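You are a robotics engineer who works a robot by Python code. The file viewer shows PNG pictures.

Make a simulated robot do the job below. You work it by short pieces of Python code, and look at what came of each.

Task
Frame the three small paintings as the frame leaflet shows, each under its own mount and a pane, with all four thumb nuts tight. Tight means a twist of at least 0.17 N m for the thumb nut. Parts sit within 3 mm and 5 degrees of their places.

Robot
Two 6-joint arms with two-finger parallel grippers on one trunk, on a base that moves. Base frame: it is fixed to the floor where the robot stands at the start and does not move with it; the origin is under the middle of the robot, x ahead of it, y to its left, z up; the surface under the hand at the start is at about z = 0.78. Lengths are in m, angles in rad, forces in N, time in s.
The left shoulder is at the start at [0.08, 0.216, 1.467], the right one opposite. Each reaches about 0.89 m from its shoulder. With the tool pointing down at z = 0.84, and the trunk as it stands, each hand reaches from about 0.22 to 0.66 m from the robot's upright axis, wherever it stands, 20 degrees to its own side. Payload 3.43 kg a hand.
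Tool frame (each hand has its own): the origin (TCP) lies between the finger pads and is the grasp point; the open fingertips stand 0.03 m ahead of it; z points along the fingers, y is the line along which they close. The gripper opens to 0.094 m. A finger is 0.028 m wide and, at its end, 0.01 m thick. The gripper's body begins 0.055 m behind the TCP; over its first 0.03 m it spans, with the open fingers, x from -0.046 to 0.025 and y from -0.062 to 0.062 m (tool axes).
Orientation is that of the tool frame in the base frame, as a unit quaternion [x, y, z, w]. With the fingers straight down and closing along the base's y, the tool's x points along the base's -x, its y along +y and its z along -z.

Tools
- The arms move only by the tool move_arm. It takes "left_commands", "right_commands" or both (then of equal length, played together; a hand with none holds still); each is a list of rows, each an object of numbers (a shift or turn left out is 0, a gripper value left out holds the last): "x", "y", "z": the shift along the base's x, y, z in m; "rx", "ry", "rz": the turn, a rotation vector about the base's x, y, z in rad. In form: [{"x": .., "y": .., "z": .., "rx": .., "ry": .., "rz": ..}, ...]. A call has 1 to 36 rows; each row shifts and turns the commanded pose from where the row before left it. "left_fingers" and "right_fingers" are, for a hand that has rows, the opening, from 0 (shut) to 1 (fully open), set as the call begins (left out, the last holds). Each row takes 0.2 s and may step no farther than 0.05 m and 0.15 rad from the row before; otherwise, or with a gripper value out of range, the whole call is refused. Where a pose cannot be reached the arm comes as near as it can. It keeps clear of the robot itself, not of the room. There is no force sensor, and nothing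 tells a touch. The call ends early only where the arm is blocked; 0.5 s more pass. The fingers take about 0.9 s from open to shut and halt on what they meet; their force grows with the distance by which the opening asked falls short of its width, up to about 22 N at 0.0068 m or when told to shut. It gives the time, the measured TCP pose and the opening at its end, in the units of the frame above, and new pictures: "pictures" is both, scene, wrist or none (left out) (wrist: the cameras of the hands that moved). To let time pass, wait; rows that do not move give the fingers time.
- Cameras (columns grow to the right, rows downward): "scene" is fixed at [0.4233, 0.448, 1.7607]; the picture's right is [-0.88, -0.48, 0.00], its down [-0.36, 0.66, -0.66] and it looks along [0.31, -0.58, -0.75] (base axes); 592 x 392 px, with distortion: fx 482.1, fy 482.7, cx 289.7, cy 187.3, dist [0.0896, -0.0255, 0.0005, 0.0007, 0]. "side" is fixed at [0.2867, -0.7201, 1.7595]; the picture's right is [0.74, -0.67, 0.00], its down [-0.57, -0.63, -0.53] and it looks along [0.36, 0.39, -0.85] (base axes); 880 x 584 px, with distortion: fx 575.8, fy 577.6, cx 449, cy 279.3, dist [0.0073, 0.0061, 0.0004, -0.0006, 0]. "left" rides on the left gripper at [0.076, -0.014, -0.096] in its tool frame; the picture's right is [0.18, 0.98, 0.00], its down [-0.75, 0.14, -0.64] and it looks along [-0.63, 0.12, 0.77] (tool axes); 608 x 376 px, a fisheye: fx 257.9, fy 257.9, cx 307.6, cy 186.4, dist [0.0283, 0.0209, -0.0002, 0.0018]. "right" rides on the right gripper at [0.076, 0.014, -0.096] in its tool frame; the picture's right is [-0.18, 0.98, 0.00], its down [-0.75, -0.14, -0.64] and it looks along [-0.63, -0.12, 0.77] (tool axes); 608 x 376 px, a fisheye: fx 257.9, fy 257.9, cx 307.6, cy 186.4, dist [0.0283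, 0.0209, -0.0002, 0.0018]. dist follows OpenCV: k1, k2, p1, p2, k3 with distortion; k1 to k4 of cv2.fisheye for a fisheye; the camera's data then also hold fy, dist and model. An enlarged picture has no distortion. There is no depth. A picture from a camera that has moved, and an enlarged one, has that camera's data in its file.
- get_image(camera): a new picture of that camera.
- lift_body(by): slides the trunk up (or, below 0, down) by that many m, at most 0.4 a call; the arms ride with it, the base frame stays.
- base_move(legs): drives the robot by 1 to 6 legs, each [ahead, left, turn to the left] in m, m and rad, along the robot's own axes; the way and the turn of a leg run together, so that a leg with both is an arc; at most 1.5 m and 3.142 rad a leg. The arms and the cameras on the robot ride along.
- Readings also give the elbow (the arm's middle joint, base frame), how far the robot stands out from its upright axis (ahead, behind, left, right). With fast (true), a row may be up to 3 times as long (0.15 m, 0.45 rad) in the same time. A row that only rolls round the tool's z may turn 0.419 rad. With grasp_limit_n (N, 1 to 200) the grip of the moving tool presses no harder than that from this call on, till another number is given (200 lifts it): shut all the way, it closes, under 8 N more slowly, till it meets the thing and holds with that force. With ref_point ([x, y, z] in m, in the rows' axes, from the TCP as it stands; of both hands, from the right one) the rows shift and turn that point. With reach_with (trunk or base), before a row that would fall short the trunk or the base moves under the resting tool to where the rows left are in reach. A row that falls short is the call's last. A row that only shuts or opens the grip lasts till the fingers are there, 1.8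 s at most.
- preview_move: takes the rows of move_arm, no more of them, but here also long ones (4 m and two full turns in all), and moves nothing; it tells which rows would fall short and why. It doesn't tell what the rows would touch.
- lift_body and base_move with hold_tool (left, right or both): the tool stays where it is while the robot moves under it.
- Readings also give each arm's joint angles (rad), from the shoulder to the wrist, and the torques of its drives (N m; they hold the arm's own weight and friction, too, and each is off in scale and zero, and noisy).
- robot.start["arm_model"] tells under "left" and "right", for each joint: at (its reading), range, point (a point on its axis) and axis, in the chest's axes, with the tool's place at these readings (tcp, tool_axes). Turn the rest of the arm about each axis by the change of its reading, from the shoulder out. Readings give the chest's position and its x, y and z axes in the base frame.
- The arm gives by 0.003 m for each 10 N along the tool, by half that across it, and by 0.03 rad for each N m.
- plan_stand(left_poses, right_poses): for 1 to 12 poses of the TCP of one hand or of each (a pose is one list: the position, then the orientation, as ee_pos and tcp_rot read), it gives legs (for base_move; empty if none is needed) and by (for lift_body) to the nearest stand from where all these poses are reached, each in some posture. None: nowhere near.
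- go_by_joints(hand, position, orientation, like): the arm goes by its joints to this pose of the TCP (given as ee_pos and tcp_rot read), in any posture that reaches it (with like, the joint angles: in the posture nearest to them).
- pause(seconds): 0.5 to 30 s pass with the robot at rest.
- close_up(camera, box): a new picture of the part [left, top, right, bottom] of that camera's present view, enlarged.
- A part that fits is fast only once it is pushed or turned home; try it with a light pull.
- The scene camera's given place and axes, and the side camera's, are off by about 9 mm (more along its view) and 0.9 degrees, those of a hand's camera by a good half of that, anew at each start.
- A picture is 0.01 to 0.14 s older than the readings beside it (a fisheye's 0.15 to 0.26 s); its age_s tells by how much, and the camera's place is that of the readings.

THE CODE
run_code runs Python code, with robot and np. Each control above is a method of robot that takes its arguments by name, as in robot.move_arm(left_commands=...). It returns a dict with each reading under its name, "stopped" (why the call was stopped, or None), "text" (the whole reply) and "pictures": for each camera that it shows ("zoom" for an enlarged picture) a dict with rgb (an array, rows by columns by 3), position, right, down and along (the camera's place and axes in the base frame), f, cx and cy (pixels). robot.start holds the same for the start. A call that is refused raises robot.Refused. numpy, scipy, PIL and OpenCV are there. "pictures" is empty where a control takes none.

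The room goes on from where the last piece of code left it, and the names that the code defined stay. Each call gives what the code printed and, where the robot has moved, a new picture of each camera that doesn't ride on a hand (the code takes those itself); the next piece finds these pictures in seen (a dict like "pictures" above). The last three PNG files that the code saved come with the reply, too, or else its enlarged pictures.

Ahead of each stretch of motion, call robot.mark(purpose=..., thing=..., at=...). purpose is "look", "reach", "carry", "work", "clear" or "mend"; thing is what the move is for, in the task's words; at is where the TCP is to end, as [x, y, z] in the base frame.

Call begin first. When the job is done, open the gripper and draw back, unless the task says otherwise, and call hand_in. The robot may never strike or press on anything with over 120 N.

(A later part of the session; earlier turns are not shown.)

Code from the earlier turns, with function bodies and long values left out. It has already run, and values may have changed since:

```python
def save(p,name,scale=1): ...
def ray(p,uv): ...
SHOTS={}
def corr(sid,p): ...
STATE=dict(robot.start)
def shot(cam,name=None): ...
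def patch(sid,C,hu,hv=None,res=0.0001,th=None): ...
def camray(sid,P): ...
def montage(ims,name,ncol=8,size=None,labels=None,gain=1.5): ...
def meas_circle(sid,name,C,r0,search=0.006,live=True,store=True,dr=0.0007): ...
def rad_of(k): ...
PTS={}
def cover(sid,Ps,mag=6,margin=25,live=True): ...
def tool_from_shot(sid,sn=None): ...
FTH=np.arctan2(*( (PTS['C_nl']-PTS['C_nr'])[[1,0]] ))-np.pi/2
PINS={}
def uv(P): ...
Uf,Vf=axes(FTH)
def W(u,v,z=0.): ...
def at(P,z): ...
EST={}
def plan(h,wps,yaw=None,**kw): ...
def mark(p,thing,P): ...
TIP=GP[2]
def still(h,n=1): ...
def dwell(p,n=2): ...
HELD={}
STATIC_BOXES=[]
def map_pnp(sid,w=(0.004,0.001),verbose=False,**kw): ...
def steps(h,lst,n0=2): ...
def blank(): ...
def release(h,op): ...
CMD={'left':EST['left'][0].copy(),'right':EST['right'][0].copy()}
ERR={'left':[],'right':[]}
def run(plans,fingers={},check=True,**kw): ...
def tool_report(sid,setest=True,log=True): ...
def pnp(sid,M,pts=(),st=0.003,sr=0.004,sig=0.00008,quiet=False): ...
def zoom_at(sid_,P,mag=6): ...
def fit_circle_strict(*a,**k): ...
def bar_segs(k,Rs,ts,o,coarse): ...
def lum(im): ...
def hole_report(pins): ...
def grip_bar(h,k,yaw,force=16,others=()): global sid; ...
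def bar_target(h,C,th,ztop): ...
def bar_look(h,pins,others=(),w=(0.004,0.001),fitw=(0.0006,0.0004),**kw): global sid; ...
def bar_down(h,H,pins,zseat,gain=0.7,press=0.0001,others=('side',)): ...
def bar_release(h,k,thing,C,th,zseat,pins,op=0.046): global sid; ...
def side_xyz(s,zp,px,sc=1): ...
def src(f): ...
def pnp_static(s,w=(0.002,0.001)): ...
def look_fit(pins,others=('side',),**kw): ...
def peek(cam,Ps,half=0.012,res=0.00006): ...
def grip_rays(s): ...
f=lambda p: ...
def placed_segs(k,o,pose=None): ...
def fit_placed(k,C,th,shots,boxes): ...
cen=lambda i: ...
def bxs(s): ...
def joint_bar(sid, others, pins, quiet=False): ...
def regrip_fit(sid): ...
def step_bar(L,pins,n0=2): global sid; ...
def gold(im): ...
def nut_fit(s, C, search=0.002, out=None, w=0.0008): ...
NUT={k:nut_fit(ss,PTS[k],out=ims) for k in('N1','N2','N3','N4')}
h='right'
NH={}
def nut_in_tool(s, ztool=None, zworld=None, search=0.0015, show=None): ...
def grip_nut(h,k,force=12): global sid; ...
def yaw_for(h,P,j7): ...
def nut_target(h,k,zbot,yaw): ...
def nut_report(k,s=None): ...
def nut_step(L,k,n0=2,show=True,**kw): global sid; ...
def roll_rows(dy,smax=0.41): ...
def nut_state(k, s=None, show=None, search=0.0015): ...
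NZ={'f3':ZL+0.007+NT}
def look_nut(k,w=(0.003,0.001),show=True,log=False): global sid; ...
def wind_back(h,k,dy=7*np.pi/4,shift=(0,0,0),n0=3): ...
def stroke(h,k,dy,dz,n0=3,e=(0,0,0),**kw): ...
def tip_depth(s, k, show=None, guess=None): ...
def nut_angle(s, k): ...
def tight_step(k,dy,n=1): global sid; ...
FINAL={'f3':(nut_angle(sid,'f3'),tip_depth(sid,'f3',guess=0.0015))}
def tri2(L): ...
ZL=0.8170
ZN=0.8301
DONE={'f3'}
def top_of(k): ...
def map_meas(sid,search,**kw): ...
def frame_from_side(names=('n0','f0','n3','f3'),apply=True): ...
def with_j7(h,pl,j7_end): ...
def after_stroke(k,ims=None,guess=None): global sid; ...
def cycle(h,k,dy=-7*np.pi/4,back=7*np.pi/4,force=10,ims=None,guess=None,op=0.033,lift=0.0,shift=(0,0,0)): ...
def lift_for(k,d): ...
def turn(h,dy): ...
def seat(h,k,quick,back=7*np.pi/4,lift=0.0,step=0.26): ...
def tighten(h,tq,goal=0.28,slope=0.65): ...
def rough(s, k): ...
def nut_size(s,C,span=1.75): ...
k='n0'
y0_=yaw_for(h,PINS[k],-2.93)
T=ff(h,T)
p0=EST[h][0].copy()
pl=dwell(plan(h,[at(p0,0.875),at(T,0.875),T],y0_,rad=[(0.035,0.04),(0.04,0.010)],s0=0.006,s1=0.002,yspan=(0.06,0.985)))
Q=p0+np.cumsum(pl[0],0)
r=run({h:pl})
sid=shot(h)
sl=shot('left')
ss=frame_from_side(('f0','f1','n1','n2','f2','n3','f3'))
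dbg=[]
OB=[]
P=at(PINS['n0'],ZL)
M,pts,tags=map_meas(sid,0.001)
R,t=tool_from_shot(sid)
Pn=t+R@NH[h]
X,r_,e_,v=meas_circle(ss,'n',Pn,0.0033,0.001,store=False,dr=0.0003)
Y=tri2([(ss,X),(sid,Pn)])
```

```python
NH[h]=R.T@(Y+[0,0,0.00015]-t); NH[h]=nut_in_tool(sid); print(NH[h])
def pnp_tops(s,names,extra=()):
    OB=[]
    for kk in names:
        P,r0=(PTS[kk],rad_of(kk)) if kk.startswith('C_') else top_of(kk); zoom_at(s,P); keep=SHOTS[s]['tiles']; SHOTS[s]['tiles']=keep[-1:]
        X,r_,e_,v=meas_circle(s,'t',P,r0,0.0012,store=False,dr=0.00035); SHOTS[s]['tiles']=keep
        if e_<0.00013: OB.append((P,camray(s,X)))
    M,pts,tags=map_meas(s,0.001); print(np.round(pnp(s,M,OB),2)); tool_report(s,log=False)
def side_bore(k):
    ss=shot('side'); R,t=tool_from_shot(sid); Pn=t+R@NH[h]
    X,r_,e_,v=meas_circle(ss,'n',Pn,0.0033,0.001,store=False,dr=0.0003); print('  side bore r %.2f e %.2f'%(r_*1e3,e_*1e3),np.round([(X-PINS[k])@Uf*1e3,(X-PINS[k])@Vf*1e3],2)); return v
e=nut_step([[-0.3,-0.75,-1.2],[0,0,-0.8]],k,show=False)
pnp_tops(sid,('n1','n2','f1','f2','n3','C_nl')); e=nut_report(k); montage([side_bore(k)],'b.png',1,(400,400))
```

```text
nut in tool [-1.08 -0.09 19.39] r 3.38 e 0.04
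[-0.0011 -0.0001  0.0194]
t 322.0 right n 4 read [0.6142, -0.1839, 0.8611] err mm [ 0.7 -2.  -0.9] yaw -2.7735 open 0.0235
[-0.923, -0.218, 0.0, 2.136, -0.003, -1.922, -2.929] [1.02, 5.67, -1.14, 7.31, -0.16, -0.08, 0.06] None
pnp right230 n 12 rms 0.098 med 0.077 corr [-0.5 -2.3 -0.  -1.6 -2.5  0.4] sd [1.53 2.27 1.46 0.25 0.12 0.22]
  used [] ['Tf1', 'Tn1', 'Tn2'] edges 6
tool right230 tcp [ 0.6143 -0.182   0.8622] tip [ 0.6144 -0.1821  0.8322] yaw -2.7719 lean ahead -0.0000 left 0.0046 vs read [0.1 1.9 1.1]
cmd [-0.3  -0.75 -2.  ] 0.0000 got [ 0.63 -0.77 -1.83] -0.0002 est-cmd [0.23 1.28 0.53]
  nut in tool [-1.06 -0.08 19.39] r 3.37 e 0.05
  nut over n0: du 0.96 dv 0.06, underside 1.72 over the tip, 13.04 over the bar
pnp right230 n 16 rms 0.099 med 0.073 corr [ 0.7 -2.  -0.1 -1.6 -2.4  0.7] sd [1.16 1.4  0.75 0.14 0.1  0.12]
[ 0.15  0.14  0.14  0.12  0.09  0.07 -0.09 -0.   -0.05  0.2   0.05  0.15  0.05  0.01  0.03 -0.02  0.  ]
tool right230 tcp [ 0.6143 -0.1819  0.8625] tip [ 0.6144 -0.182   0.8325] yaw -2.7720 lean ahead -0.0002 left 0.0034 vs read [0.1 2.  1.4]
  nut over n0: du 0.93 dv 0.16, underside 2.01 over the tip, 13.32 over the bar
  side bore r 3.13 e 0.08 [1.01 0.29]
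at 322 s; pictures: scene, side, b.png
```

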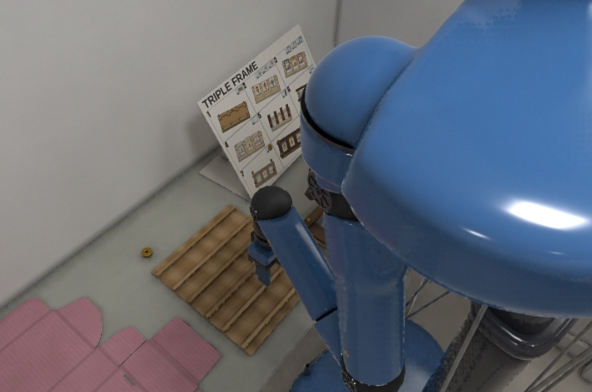

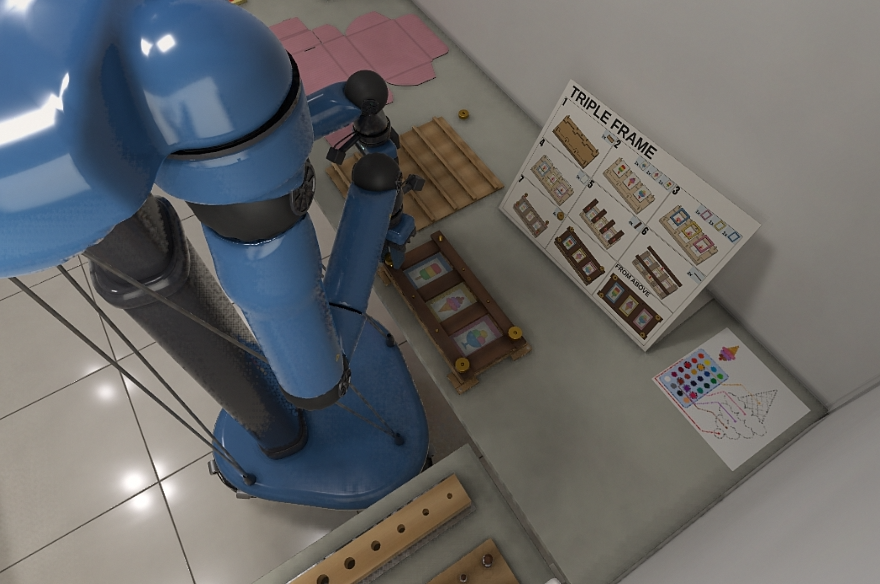

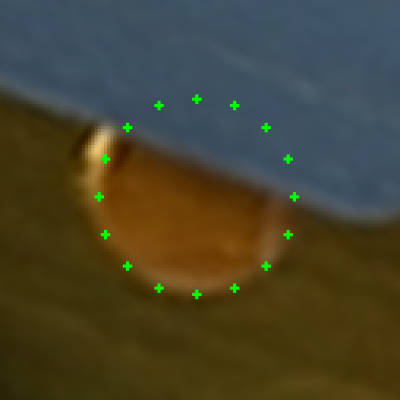

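```python
e=nut_step([[-0.6,-0.1,-1.2],[0,0,-1.2],[0,0,-2.0]],k,show=False)
pnp_tops(sid,('n1','n2','f1','f2','n3','C_nl')); e=nut_report(k); montage([side_bore(k)],'b.png',1,(400,400))
```

```text
t 323.1 right n 5 read [0.6129, -0.1829, 0.8572] err mm [-0.9 -0.9 -0.9] yaw -2.7735 open 0.0235
[-0.927, -0.223, 0.0, 2.128, -0.003, -1.906, -2.927] [1.05, 5.46, -1.17, 7.36, -0.18, -0.11, 0.06] None
pnp right232 n 10 rms 0.089 med 0.096 corr [-1.5 -0.3 -0.1 -2.3 -0.9  0.4] sd [2.89 2.11 1.87 0.31 0.23 0.51]
  used [] ['Tf1', 'Tn2'] edges 6
tool right232 tcp [ 0.6136 -0.1817  0.8577] tip [ 0.6137 -0.1818  0.8277] yaw -2.7733 lean ahead 0.0005 left 0.0052 vs read [0.7 1.2 0.5]
cmd [-0.6 -0.1 -4.4] 0.0000 got [-0.73  0.05 -4.84] -0.0013 est-cmd [0.12 1.55 0.37]
  nut in tool [-1.06 -0.08 19.39] r 3.38 e 0.04
  nut over n0: du 0.20 dv 0.20, underside -2.84 over the tip, 8.48 over the bar
pnp right232 n 18 rms 0.100 med 0.060 corr [ 0.3 -1.4  1.5 -2.6 -0.7  0.9] sd [0.61 0.86 0.64 0.12 0.07 0.11]
[ 0.13  0.13  0.12  0.11  0.07  0.06 -0.09 -0.01 -0.02  0.25  0.05  0.2   0.06  0.   -0.04  0.01  0.03 -0.02  0.  ]
tool right232 tcp [ 0.6134 -0.1815  0.8581] tip [ 0.6135 -0.1816  0.8282] yaw -2.7717 lean ahead -0.0012 left 0.0039 vs read [0.5 1.4 0.9]
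  nut over n0: du -0.06 dv 0.45, underside -2.36 over the tip, 8.96 over the bar
  side bore r 3.03 e 0.07 [-0.09  0.55]
at 323 s; pictures: scene, side, b.png
```

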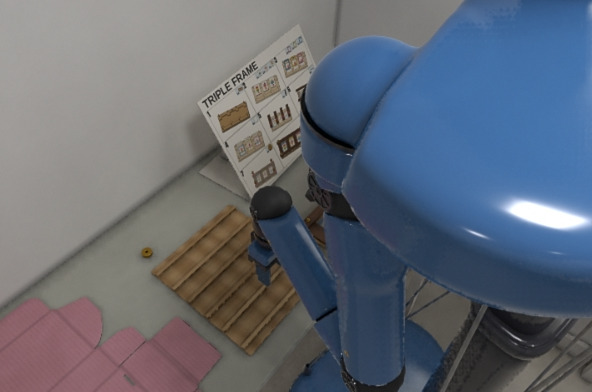

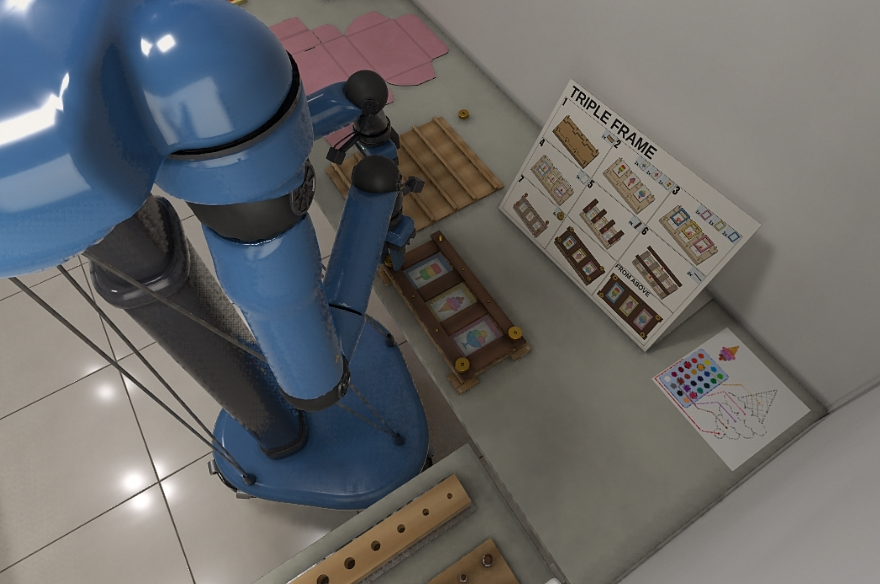

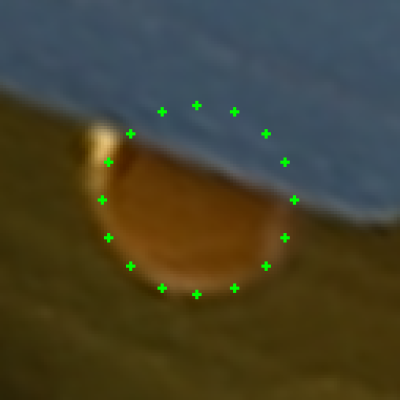

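```python
mark('work','thumb nut',at(PINS[k],ZN+0.02))
e=nut_step([[0,-0.2,-2.2],[0,0,-1.9]],k,show=False)
pnp_tops(sid,('n1','n2','f1','f2','n3','C_nl')); e=nut_report(k); NZ[k]=0.8345
zoom_at(sid,at(PINS[k],NZ[k])); SHOTS[sid]['tiles']=SHOTS[sid]['tiles'][-1:]; nut_state(k); nut_angle(sid,k)
montage([patch(sid,at(PINS[k],NZ[k]),0.016,res=0.00006,th=EST[h][1])[0]],'a.png',gain=2)
```

```text
t 324.0 right n 4 read [0.6126, -0.1842, 0.8519] err mm [-0.8 -2.5 -2.1] yaw -2.7735 open 0.0227
[-0.923, -0.229, 0.0, 2.117, -0.002, -1.892, -2.929] [1.57, 6.66, -1.2, 7.69, -0.35, 0.12, 0.05] None
pnp right234 n 10 rms 0.087 med 0.093 corr [-1.  -1.1 -0.6  0.4 -1.5 -0.2] sd [2.61 2.29 1.99 0.32 0.24 0.46]
  used [] ['Tf1', 'Tn2'] edges 6
tool right234 tcp [ 0.6125 -0.1822  0.853 ] tip [ 0.6125 -0.1824  0.823 ] yaw -2.7732 lean ahead 0.0030 left 0.0049 vs read [-0.1  2.   1.1]
cmd [ 0.  -0.2 -4.1] 0.0000 got [-0.84 -0.99 -5.15] -0.0015 est-cmd [-1.07  1.2  -0.19]
  nut in tool [-0.14 -0.04 19.38] r 3.34 e 0.04
  nut over n0: du -0.91 dv -0.54, underside -7.50 over the tip, 3.82 over the bar
pnp right234 n 14 rms 0.099 med 0.065 corr [-0.  -0.5 -0.6  0.4 -1.3  0. ] sd [1.42 1.39 1.2  0.19 0.11 0.21]
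[ 0.14  0.13  0.12  0.11  0.08  0.07  0.01 -0.01 -0.04  0.14  0.02  0.23  0.02 -0.02  0.  ]
tool right234 tcp [ 0.6125 -0.1821  0.8533] tip [ 0.6124 -0.1822  0.8233] yaw -2.7732 lean ahead 0.0033 left 0.0037 vs read [-0.1  2.1  1.4]
  nut over n0: du -0.95 dv -0.38, underside -7.24 over the tip, 4.08 over the bar
  nut on n0: top z 0.83391, gap to bar 4.11, lateral -0.17, bore r 3.32 e 0.03; in tool [-0.12  0.12 19.35]
  flats at 29.1 deg (mod 30), to the tool 8.0 deg, res 0.015
at 324 s; pictures: scene, side, a.png
```

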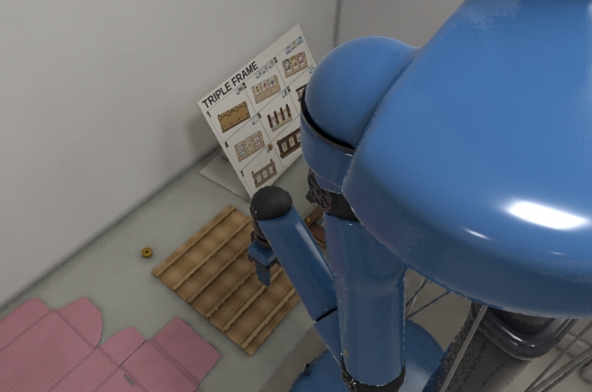

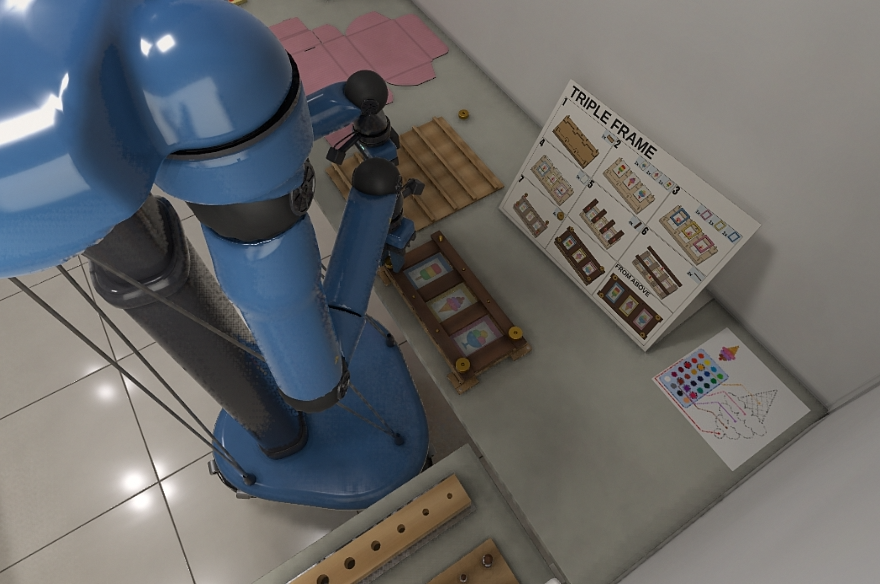

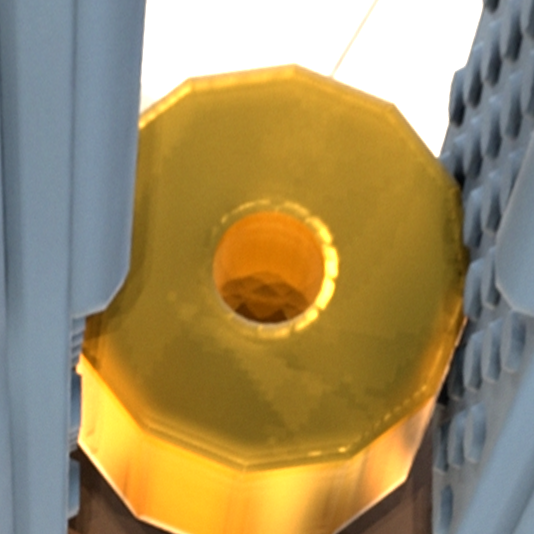

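```python
HELD.clear(); ims=[]; tip_depth(sid,k,ims,guess=0.0056)
def after_stroke(k,ims=None,guess=None):
    global sid
    sid=shot(h); map_pnp(sid,w=(0.004,0.001)); tool_report(sid,log=False)
    C=at(PINS[k],NZ[k]); zoom_at(sid,C); SHOTS[sid]['tiles']=SHOTS[sid]['tiles'][-1:]
    nut_state(k,search=0.0025); nut_angle(sid,k); print('  est-cmd',np.round((EST[h][0]-CMD[h])*1e3,2))
    return tip_depth(sid,k,ims,guess)
r=stroke(h,k,-5.83,-0.0009); NZ[k]-=0.0009
D=[after_stroke(k,ims,guess=0.0046)]
montage(ims,'a.png',5,(360,360),gain=1.8)
```

```text
tip 5.65 mm under the top (lateral -0.06)
t 327.7 right n 18 read [0.6119, -0.1828, 0.8522] err mm [-0.5 -0.6 -0.2] yaw -2.3226 open 0.0222
[-0.922, -0.23, 0.0, 2.115, 0.002, -1.888, 2.904] [1.11, 6.99, -1.14, 7.64, -0.25, 0.74, 0.1] None
pnp right235 n 17 rms 0.095 med 0.057 corr [ 0.  -2.8 -0.4 -0.5 -1.1 -0.2] sd [0.65 1.34 0.84 0.12 0.09 0.1 ]
  used ['f0'] ['C_nl', 'Tf0', 'Tf1', 'Tf2', 'Tn1'] edges 6
tool right235 tcp [ 0.6122 -0.1825  0.8525] tip [ 0.6122 -0.1825  0.8225] yaw -2.3219 lean ahead -0.0005 left -0.0009 vs read [0.3 0.3 0.3]
  nut on n0: top z 0.83369, gap to bar 3.89, lateral -0.09, bore r 3.53 e 0.04; in tool [ 0.24  0.01 18.78]
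  flats at 25.7 deg (mod 30), to the tool 8.8 deg, res 0.012
  est-cmd [-1.29  1.11  0.18]
  tip 4.91 mm under the top (lateral 0.06)
at 328 s; pictures: scene, side, a.png
```

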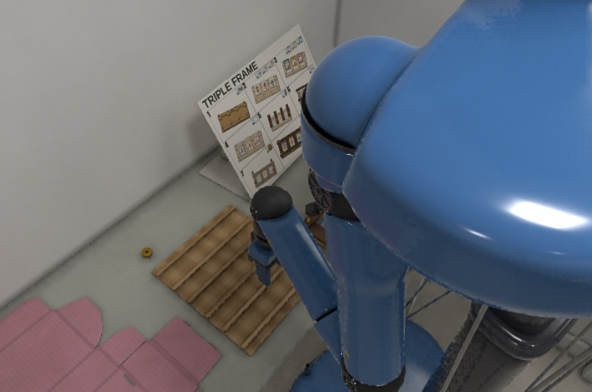

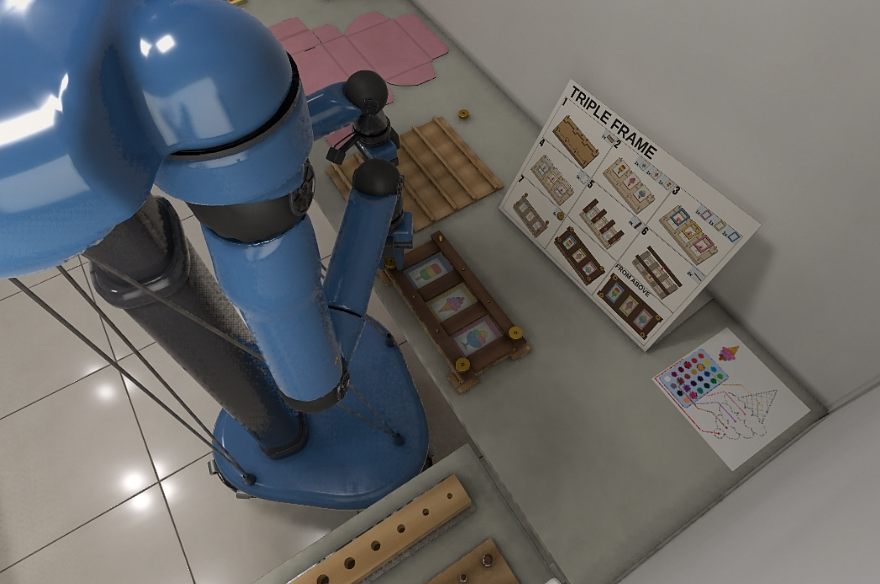

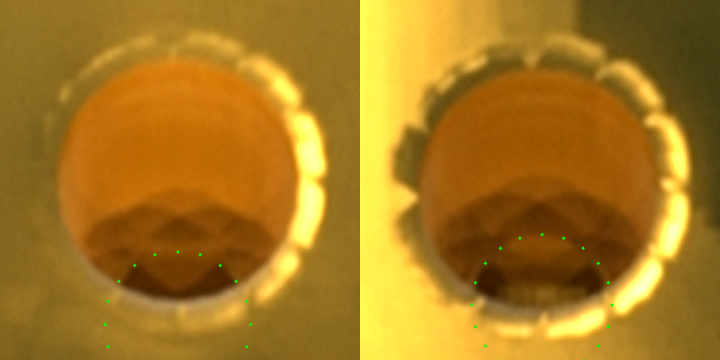

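```python
ims=[]; D=[0.00475]
for i in range(3):
    lf=lift_for(k,D[-1]); lf=lf if abs(lf)>0.0007 else 0; print('lift',lf)
    D.append(cycle(h,k,ims=ims,guess=D[-1]-0.000875,lift=lf,shift=(0.0004,0.0004,0) if i==0 else (0,0,0)))
    if D[-1]<0.0026: break
montage(ims,'a.png',5,(360,360),gain=1.8); print(np.round(np.array(D)*1e3,2))
```

```text
lift 0.0011948252587783426
t 328.7 right n 1 read [0.6141, -0.1827, 0.8501] err mm [ 1.9 -0.2 -2.4] yaw -2.3208 open 0.0324
t 332.1 right n 15 read [0.6124, -0.1829, 0.8532] err mm [-0.2 -0.8 -0.5] yaw -3.1016 open 0.0324
[-0.923, -0.227, 0.0, 2.119, 0.002, -1.895, -2.599] [1.25, 6.07, -1.15, 6.93, -0.15, -0.11, 0.04] None
t 333.2 right n 1 read [0.6125, -0.183, 0.8527] err mm [-0.1 -0.9 -1. ] yaw -3.0996 open 0.0228
t 336.9 right n 18 read [0.6118, -0.1825, 0.8517] err mm [-0.8 -0.4 -1.1] yaw -2.3181 open 0.0228
[-0.925, -0.23, 0.0, 2.117, 0.0, -1.887, 2.904] [0.92, 5.52, -1.19, 6.9, -0.17, -0.04, 0.05] None
pnp right236 n 15 rms 0.045 med 0.028 corr [ 0.2 -4.3  3.3 -0.8 -1.1 -0.6] sd [0.66 2.23 0.89 0.17 0.06 0.11]
  used ['f0'] ['C_nl', 'Tf0', 'Tf1', 'Tf2'] edges 6
tool right236 tcp [ 0.6124 -0.1818  0.8529] tip [ 0.6125 -0.1818  0.823 ] yaw -2.3180 lean ahead -0.0039 left 0.0024 vs read [0.6 0.7 1.2]
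  nut on n0: top z 0.83276, gap to bar 2.96, lateral -0.32, bore r 3.57 e 0.08; in tool [-0.43  0.3  20.17]
  flats at 10.7 deg (mod 30), to the tool -6.5 deg, res 0.028
  est-cmd [-1.41  1.4   0.31]
  tip 3.98 mm under the top (lateral -0.02)
lift 0
t 337.9 right n 1 read [0.6118, -0.1825, 0.8514] err mm [-0.7 -0.7 -1.5] yaw -2.3181 open 0.033
t 341.5 right n 15 read [0.6119, -0.1825, 0.8512] err mm [-0.6 -0.7 -1.7] yaw -3.0996 open 0.033
[-0.923, -0.232, 0.0, 2.117, 0.002, -1.883, -2.602] [0.92, 5.15, -1.14, 7.3, -0.14, -0.14, 0.04] None
t 343.0 right n 1 read [0.6119, -0.1825, 0.8508] err mm [-0.6 -0.7 -2.1] yaw -3.1036 open 0.0227
t 346.7 right n 18 read [0.6126, -0.1835, 0.85] err mm [ 0.1 -1.7 -2.1] yaw -2.3190 open 0.0227
[-0.922, -0.229, 0.0, 2.112, 0.003, -1.887, 2.902] [0.97, 7.98, -1.15, 8.39, -0.37, 0.66, 0.11] None
pnp right237 n 17 rms 0.075 med 0.055 corr [ 0.5 -1.3 -0.8 -1.5 -1.4  0.9] sd [0.61 1.75 0.77 0.14 0.06 0.09]
  used ['f0'] ['C_nl', 'Tf0', 'Tf1', 'Tf2', 'Tn1'] edges 6
tool right237 tcp [ 0.6124 -0.1823  0.8516] tip [ 0.6123 -0.1822  0.8216] yaw -2.3211 lean ahead 0.0008 left -0.0030 vs read [-0.2  1.2  1.6]
  nut on n0: top z 0.83189, gap to bar 2.09, lateral -0.20, bore r 3.56 e 0.05; in tool [-0.01  0.11 19.69]
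  flats at 25.9 deg (mod 30), to the tool 8.9 deg, res 0.012
  est-cmd [-1.63  0.96 -0.16]
  tip 3.25 mm under the top (lateral -0.06)
lift 0
t 348.1 right n 1 read [0.6138, -0.1836, 0.8502] err mm [ 1.5 -1.4 -1.4] yaw -2.3208 open 0.0327
t 351.5 right n 15 read [0.6136, -0.184, 0.8503] err mm [ 1.3 -1.8 -1.3] yaw -3.1056 open 0.0327
[-0.922, -0.229, 0.0, 2.11, 0.002, -1.885, -2.599] [1.0, 6.0, -1.17, 6.96, -0.19, -0.06, 0.05] None
t 352.6 right n 1 read [0.6138, -0.184, 0.8506] err mm [ 1.5 -1.8 -1. ] yaw -3.1016 open 0.0229
t 356.3 right n 18 read [0.6128, -0.1809, 0.8493] err mm [ 0.5  1.3 -1.4] yaw -2.3252 open 0.0229
[-0.922, -0.23, 0.0, 2.108, 0.003, -1.878, 2.906] [1.56, 5.4, -1.19, 7.1, -0.8, -0.09, 0.1] None
pnp right238 n 17 rms 0.139 med 0.053 corr [-0.3 -3.2  0.4 -1.7 -1.3  0.6] sd [0.75 2.45 0.83 0.19 0.13 0.12]
  used ['f0'] ['C_nl', 'Tf0', 'Tf1', 'Tf2', 'Tn1'] edges 6
tool right238 tcp [ 0.6128 -0.1816  0.8502] tip [ 0.6129 -0.1814  0.8203] yaw -2.3240 lean ahead -0.0046 left -0.0007 vs read [-0.  -0.7  0.9]
  nut on n0: top z 0.83085, gap to bar 1.05, lateral -0.41, bore r 3.55 e 0.05; in tool [-0.9   0.26 19.4 ]
  flats at 10.8 deg (mod 30), to the tool -6.0 deg, res 0.037
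  est-cmd [-1.07  1.74 -0.61]
  tip 2.32 mm under the top (lateral -0.06)
[4.75 3.98 3.25 2.32]
at 356 s; pictures: scene, side, a.png
```

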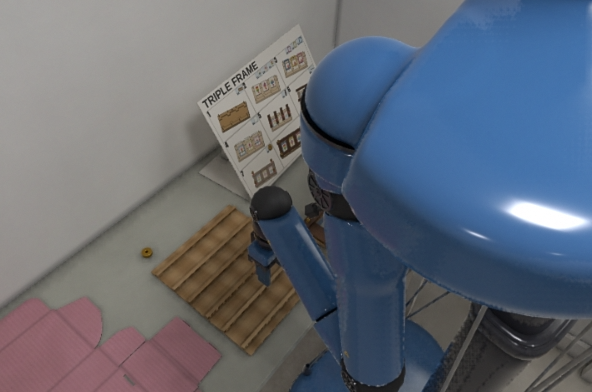

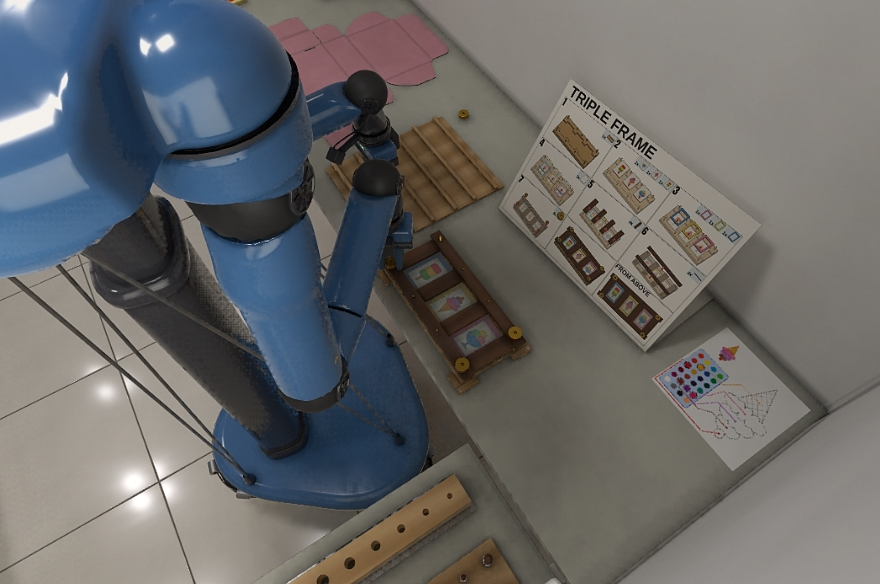

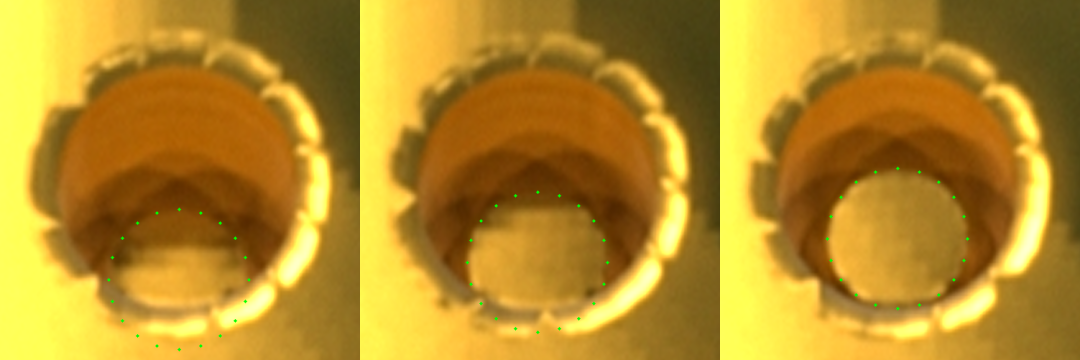

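```python
tq=seat(h,k,np.radians(150),lift=0.0008,step=0.28)
if tq>=0.07: tq=tighten(h,tq,goal=0.30,slope=0.45)
sid=shot(h); zoom_at(sid,at(PINS[k],ZN)); NZ[k]=ZN; rough(sid,k); nut_angle(sid,k); ims=[]; tip_depth(sid,k,ims,guess=0.0016); montage(ims,'a.png',gain=1.8)
```

```text
t 357.1 right n 1 read [0.613, -0.183, 0.8485] err mm [ 0.1 -1.6 -1.8] yaw -2.3181 open 0.0327
t 360.7 right n 15 read [0.6138, -0.1839, 0.8501] err mm [ 0.9 -2.5 -1. ] yaw -3.0976 open 0.0327
[-0.925, -0.229, 0.0, 2.11, -0.003, -1.883, -2.602] [1.03, 5.98, -1.18, 7.11, -0.18, -0.15, 0.05] None
t 361.4 right n 1 read [0.6139, -0.1839, 0.8499] err mm [ 1.  -2.5 -1.2] yaw -3.0976 open 0.0226
[-0.925, -0.229, 0.0, 2.11, -0.003, -1.881, -2.602] [0.77, 5.35, -1.25, 7.22, -0.27, -0.04, 0.09]
t 363.2 right n 8 read [0.612, -0.1834, 0.8497] err mm [-0.9 -2.  -1.4] yaw 0.5613 open 0.0226
    turn -2.62  j7 0.017  twist 0.07 N m  opening 0.0226 [1.9, 6.95, -1.09, 8.05, -0.77, 0.43, 0.13]
t 363.9 right n 3 read [0.6118, -0.1831, 0.8497] err mm [-1.1 -1.7 -1.4] yaw 0.3214 open 0.0226
    turn -0.24  j7 0.262  twist 0.14 N m  opening 0.0226 [1.87, 7.86, -1.19, 8.35, -0.9, 0.65, 0.2]
t 364.6 right n 3 read [0.6112, -0.1819, 0.8495] err mm [-1.7 -0.5 -1.6] yaw 0.0880 open 0.0225
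    turn -0.24  j7 0.497  twist 0.25 N m  opening 0.0225 [2.05, 7.26, -1.13, 7.89, -0.69, 0.31, 0.31]
t 365.3 right n 2 read [0.6113, -0.1818, 0.8495] err mm [-1.6 -0.4 -1.6] yaw -0.0100 open 0.0225
    turn -0.09  j7 0.593  twist 0.19 N m  opening 0.0225 [2.06, 7.22, -1.19, 7.87, -0.67, 0.26, 0.25]
t 366.1 right n 3 read [0.612, -0.1836, 0.85] err mm [-0.9 -2.2 -1.1] yaw -0.2125 open 0.0237
    turn -0.21  j7 0.796  twist 0.25 N m  opening 0.0237 [1.72, 6.59, -1.1, 7.67, -0.86, -0.3, 0.31]
  flats at 2.1 deg (mod 30), to the tool 14.3 deg, res 0.017
  tip 1.58 mm under the top (lateral -0.02)
at 366 s; pictures: scene, side, a.png
```

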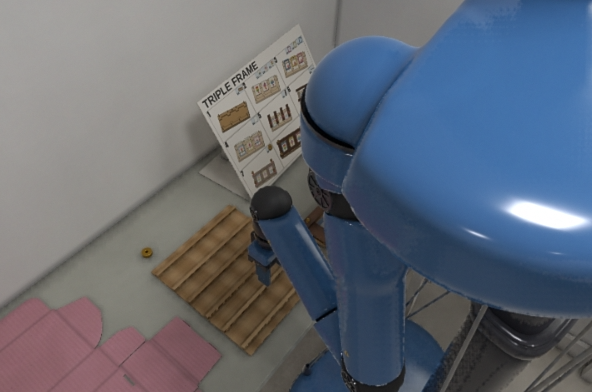

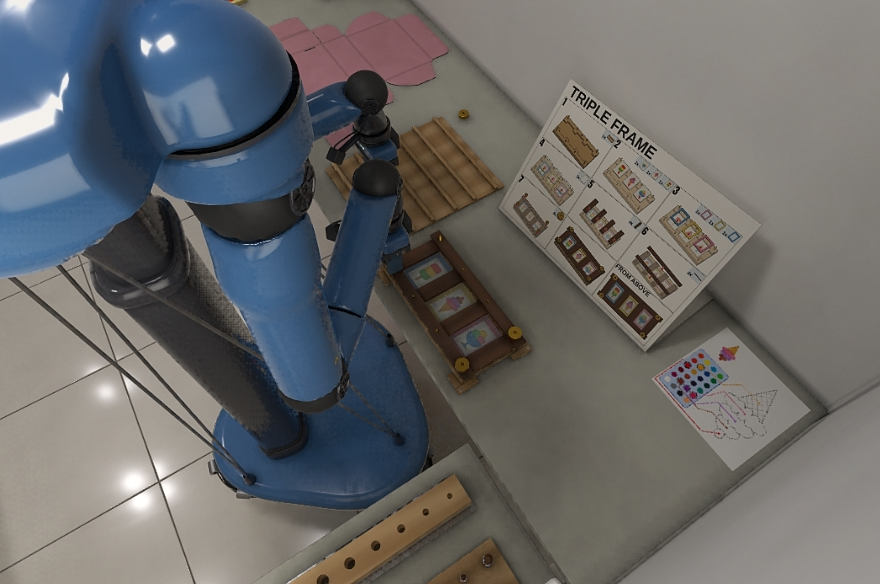

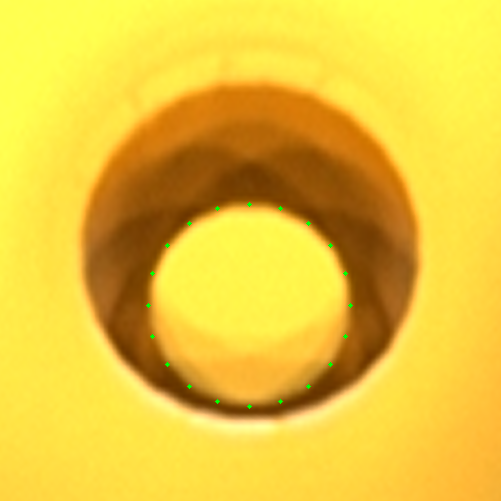

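```python
j7a=STATE[h+'_joint angles'][6]
r=release(h,0.033); print(r[h+'_joint angles'],r[h+'_joint torques'],'wrist sprang',r[h+'_joint angles'][6]-j7a)
BUSY=None; DONE.add('n0'); ss=frame_from_side(('f0','f1','n1','n2','f2','n3','f3'))
sid=shot(h); map_pnp(sid,w=(0.004,0.001)); tool_report(sid,log=False); print('tool-stud',(EST[h][0]-PINS[k])*1e3,'est-cmd',(EST[h][0]-CMD[h])*1e3)
zoom_at(sid,at(PINS[k],ZN)); SHOTS[sid]['tiles']=SHOTS[sid]['tiles'][-1:]; NZ[k]=ZN; nut_state(k); NZ[k]=ZN; aa=nut_angle(sid,k)
save(SHOTS[sid]['pic'],'a.png',2)
```

```text
t 366.9 right n 1 read [0.6134, -0.1843, 0.8509] err mm [ 0.5 -2.9 -0.2] yaw -0.2224 open 0.0335
[-0.918, -0.232, 0.0, 2.114, 0.002, -1.881, 0.801] [0.53, 6.11, -1.14, 6.99, -0.19, -0.16, 0.1] wrist sprang 0.0050000000000000044
frame ['f0', 'f1', 'n1', 'n2', 'f2', 'n3', 'f3'] shift u -0.05 v 0.28 mm, turn -0.0005, res [-0.2  -0.21 -0.07 -0.03  0.17  0.04  0.1  -0.04 -0.03  0.03  0.07  0.11 -0.04  0.12]
pnp right241 n 10 rms 0.166 med 0.054 corr [ 0.2 -0.8  3.9 -0.6  0.7  1.8] sd [0.88 2.19 0.6  0.16 0.08 0.22]
  used [] ['C_nl', 'C_nr', 'Tn0', 'Tn1', 'Tn2'] edges 0
tool right241 tcp [ 0.6129 -0.1826  0.8522] tip [ 0.6129 -0.1825  0.8223] yaw -0.2208 lean ahead -0.0011 left 0.0039 vs read [-0.5  1.7  1.3]
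tool-stud [ 0.4343 -0.4746 50.713 ] est-cmd [-1.0148  0.6959  0.5679]
  nut on n0: top z 0.83010, gap to bar 0.30, lateral 0.12, bore r 3.33 e 0.02; in tool [ 0.54  0.4  22.13]
  flats at 3.8 deg (mod 30), to the tool -13.5 deg, res 0.019
at 367 s; pictures: scene, side, a.png
```

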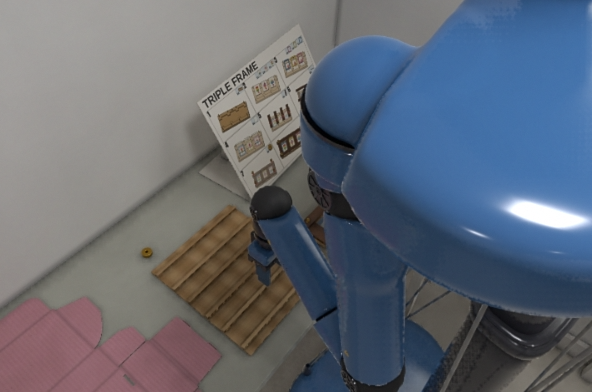

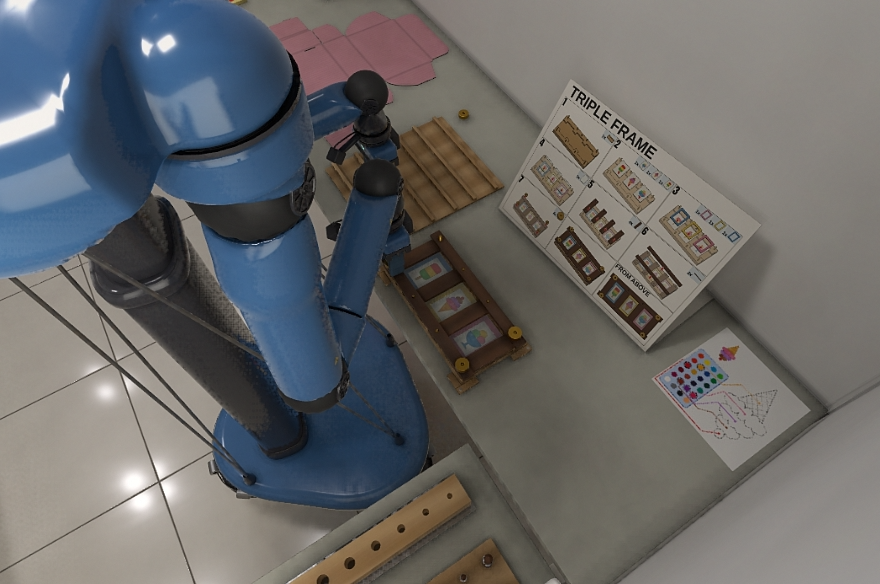

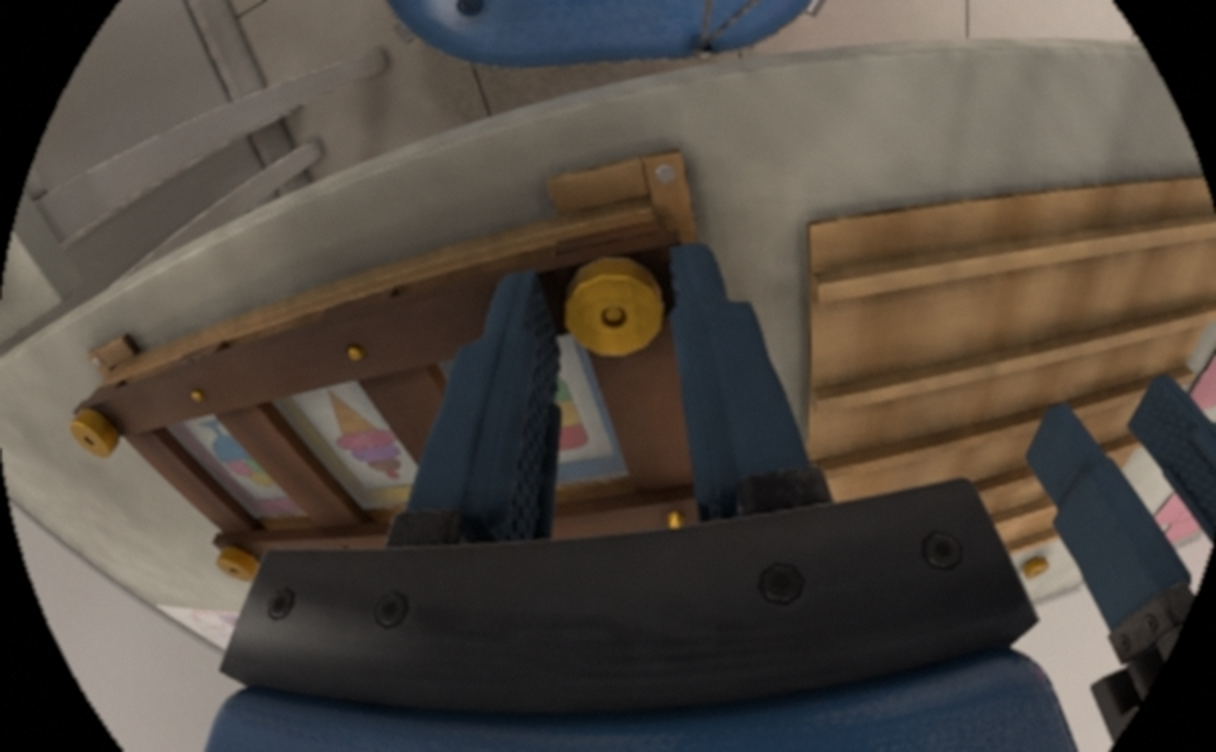

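```python
r=run({h:steps(h,[[-0.0002,0.0002,-0.0008,0.075],[0,0,-0.0007,0.07]],0)})
r=run({h:still(h)},{h:0.0},grasp_limit_n=200); print(r[h+'_joint angles'],r[h+'_joint torques'])
def watch():
    global sid
    sid=shot(h); map_pnp(sid,w=(0.003,0.001)); zoom_at(sid,at(PINS[k],ZN)); SHOTS[sid]['tiles']=SHOTS[sid]['tiles'][-1:]; return nut_angle(sid,k)
tq=turn(h,-0.08); r=run({h:still(h)}) if False else None
watch(); blank()
```

```text
t 367.8 right n 2 read [0.6112, -0.1836, 0.8486] err mm [-1.5 -1.3 -2.1] yaw -0.0720 open 0.0335
t 368.5 right n 1 read [0.6112, -0.1835, 0.8484] err mm [-1.5 -1.2 -2.3] yaw -0.0720 open 0.0225
[-0.922, -0.234, 0.0, 2.108, 0.003, -1.873, 0.653] [1.01, 5.7, -1.08, 6.95, -0.24, -0.12, 0.09]
t 369.2 right n 2 read [0.6129, -0.183, 0.8496] err mm [ 0.2 -0.7 -1.1] yaw -0.1422 open 0.0226
    turn -0.08  j7 0.728  twist 0.27 N m  opening 0.0226 [1.63, 7.58, -1.12, 7.96, -0.38, 0.24, 0.33]
pnp right242 n 10 rms 0.164 med 0.060 corr [-0.   1.2 10.4  0.5 -0.9 -0.4] sd [0.77 2.15 0.55 0.15 0.1  0.19]
  used [] ['C_nl', 'C_nr', 'Tn0', 'Tn1', 'Tn2'] edges 0
  flats at 2.9 deg (mod 30), to the tool 10.8 deg, res 0.019
at 369 s; pictures: scene, side, z.png
```

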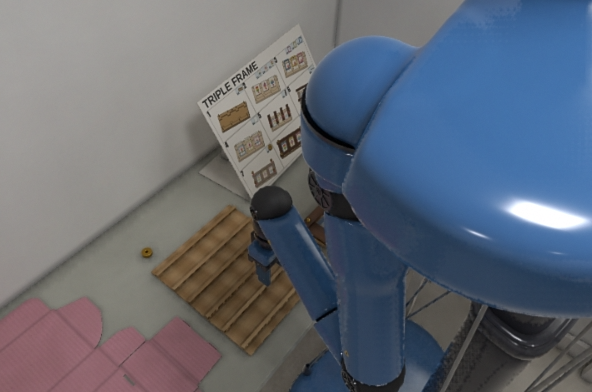

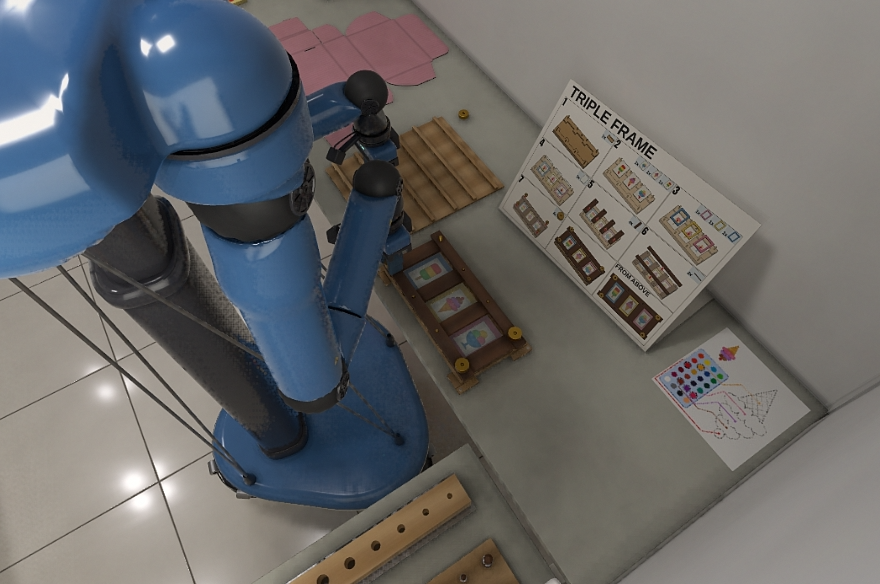

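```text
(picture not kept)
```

```python
tq=turn(h,-0.05); watch()
j7a=STATE[h+'_joint angles'][6]
if tq>0.24:
    mark('clear','thumb nut',EST[h][0])
    r=release(h,0.036); print(r[h+'_joint angles'],r[h+'_joint torques'],'wrist sprang',r[h+'_joint angles'][6]-j7a)
    FINAL[k]=(watch(),tip_depth(sid,k,guess=0.0015)); tool_report(sid,log=False); print(CMD[h],EST[h])
blank()
```

```text
t 369.7 right n 2 read [0.6132, -0.1829, 0.8496] err mm [ 0.5 -0.6 -1.1] yaw -0.1924 open 0.0231
    turn -0.05  j7 0.775  twist 0.31 N m  opening 0.0231 [0.92, 5.92, -1.19, 7.26, -0.16, -0.01, 0.37]
pnp right243 n 4 rms 0.038 med 0.039 corr [-12.    2.6   2.9  -1.4   0.3   3.2] sd [4.99 4.26 4.68 0.47 0.29 0.63]
  used [] ['C_nl', 'Tn0'] edges 0
  flats at 1.3 deg (mod 30), to the tool 12.2 deg, res 0.013
t 370.5 right n 1 read [0.6134, -0.1829, 0.8494] err mm [ 0.7 -0.6 -1.3] yaw -0.2003 open 0.0361
[-0.922, -0.23, 0.0, 2.105, 0.003, -1.874, 0.784] [1.05, 5.29, -1.13, 7.16, -0.1, -0.06, 0.11] wrist sprang 0.009000000000000008
pnp right244 n 10 rms 0.268 med 0.105 corr [ 0.   1.2  4.3 -1.5 -0.3  1.7] sd [0.83 2.4  1.71 0.19 0.07 0.23]
  used [] ['C_nl', 'C_nr', 'Tn0', 'Tn1', 'Tn2'] edges 0
  flats at 2.6 deg (mod 30), to the tool 13.9 deg, res 0.017
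  tip 1.55 mm under the top (lateral -0.02)
tool right244 tcp [ 0.6126 -0.1818  0.8497] tip [ 0.6125 -0.1817  0.8198] yaw -0.1978 lean ahead -0.0046 left 0.0023 vs read [-0.8  1.1  0.3]
[ 0.6137 -0.183   0.8502] [array([ 0.6125, -0.1817,  0.8497]), np.float64(-0.19780068289911892)]
at 371 s; pictures: scene, side, z.png
```

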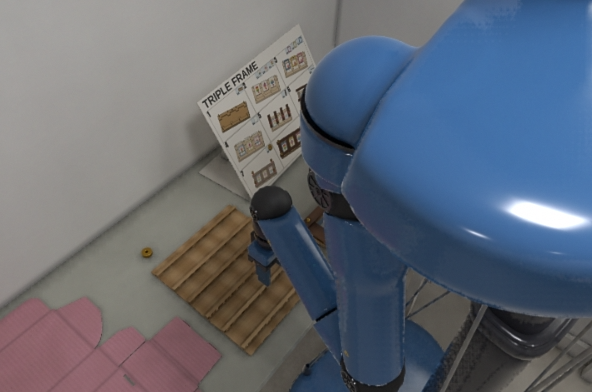

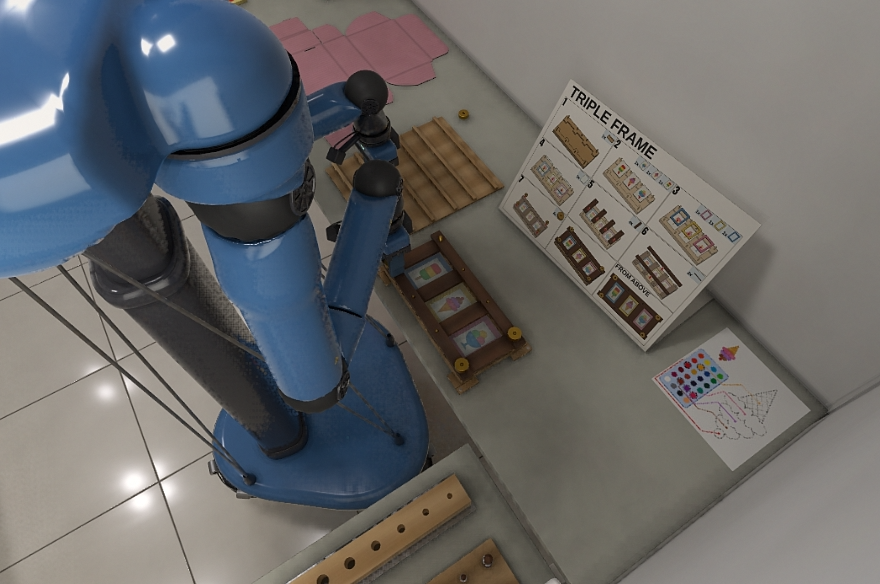

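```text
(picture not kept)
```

```python
STATIC_BOXES.append((PINS['n0'].copy(),0,0.0125,0.0125,ZL,0.8295))
p0=EST[h][0].copy(); Tq=W(0.70,-0.50,0.882)
mark('clear','thumb nut',Tq)
pl=plan(h,[at(p0,0.878),Tq],None,rad=[(0.014,0.04)],s0=0.008,s1=0.008)
Q=p0+np.cumsum(pl[0],0); print(np.c_[[uv(q) for q in Q],Q[:,2]-TIP].round(3))
r=run({h:pl})
ss=frame_from_side(('f0','f1','n1','n2','f2','n3','f3','n0'))
ps=corr(ss,SHOTS[ss]['pic'])
for a in((440,117),(503,187)):
    d=ray(ps,np.array(a,float)); o=ps['position']; X=o+d*(0.79-o[2])/d[2]; print(uv(X))
ims=[]; NUT['N4']=nut_fit(ss,PTS['N4'],out=ims)
print(EST['left'],CMD['left'],[ (np.round(e_[0],2),np.round(e_[1]*1e3,1)) for e_ in ERR['left'][-14:]])
z=robot.close_up(camera='side',box=[360,215,560,405]); save(z['pictures']['zoom'],'a.png',1.5 if False else 1)
```

```text
[[ 0.636 -0.065  0.831]
 [ 0.637 -0.077  0.845]
 [ 0.643 -0.112  0.848]
 [ 0.648 -0.149  0.849]
 [ 0.654 -0.186  0.849]
 [ 0.659 -0.224  0.849]
 [ 0.665 -0.261  0.85 ]
 [ 0.67  -0.298  0.85 ]
 [ 0.676 -0.335  0.851]
 [ 0.681 -0.373  0.851]
 [ 0.687 -0.41   0.851]
 [ 0.692 -0.447  0.852]
 [ 0.696 -0.474  0.852]
 [ 0.699 -0.49   0.852]
 [ 0.7   -0.5    0.852]]
t 373.9 right n 15 read [0.5948, -0.6233, 0.8803] err mm [-0.  -1.9 -1.7] yaw -0.2003 open 0.0361
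frame ['f0', 'f1', 'n1', 'n2', 'f2', 'f3', 'n0'] shift u -0.58 v -0.19 mm, turn -0.0040, res [-0.18 -0.14 -0.07  0.02  0.1  -0.02  0.13 -0.02 -0.05  0.01 -0.03  0.15  0.08  0.01]
[0.9402 0.2599]
[0.945  0.0019]
side245 centre shift [0.16 0.02 0.  ] bore r 3.17 e 0.07 apothem 12.17 flat normal 0.237 off -0.75 -0.03 res 0.075
[array([ 0.7166, -0.0236,  0.8679]), np.float64(-0.1741724112776326)] [ 0.7171 -0.0242  0.8658] [(array([ 1.05, -0.12,  0.85]), array([-0.3,  0.6,  0.6])), (array([ 1.05, -0.12,  0.81]), array([-0.3,  1.7,  1.9])), (array([ 1.05, -0.12,  0.81]), array([-0.2,  1.1,  2.3])), (array([ 0.65, -0.28,  0.86]), array([-0.3,  0.9,  2.4])), (array([ 0.65, -0.27,  0.84]), array([0.4, 1.4, 3.1])), (array([ 0.65, -0.27,  0.84]), array([0.4, 0.9, 2.9])), (array([1.1 , 0.09, 0.81]), array([-1.4,  0.6,  2.5])), (array([1.1 , 0.09, 0.81]), array([-1.3,  0.4,  2.6])), (array([ 0.67, -0.19,  0.86]), array([0.8, 1.1, 1.7])), (array([ 0.67, -0.19,  0.83]), array([1. , 0.3, 2.2])), (array([ 0.72, -0.02,  0.87]), array([-0.5,  0.7,  2.1]))]
at 374 s; pictures: scene, side, a.png
```

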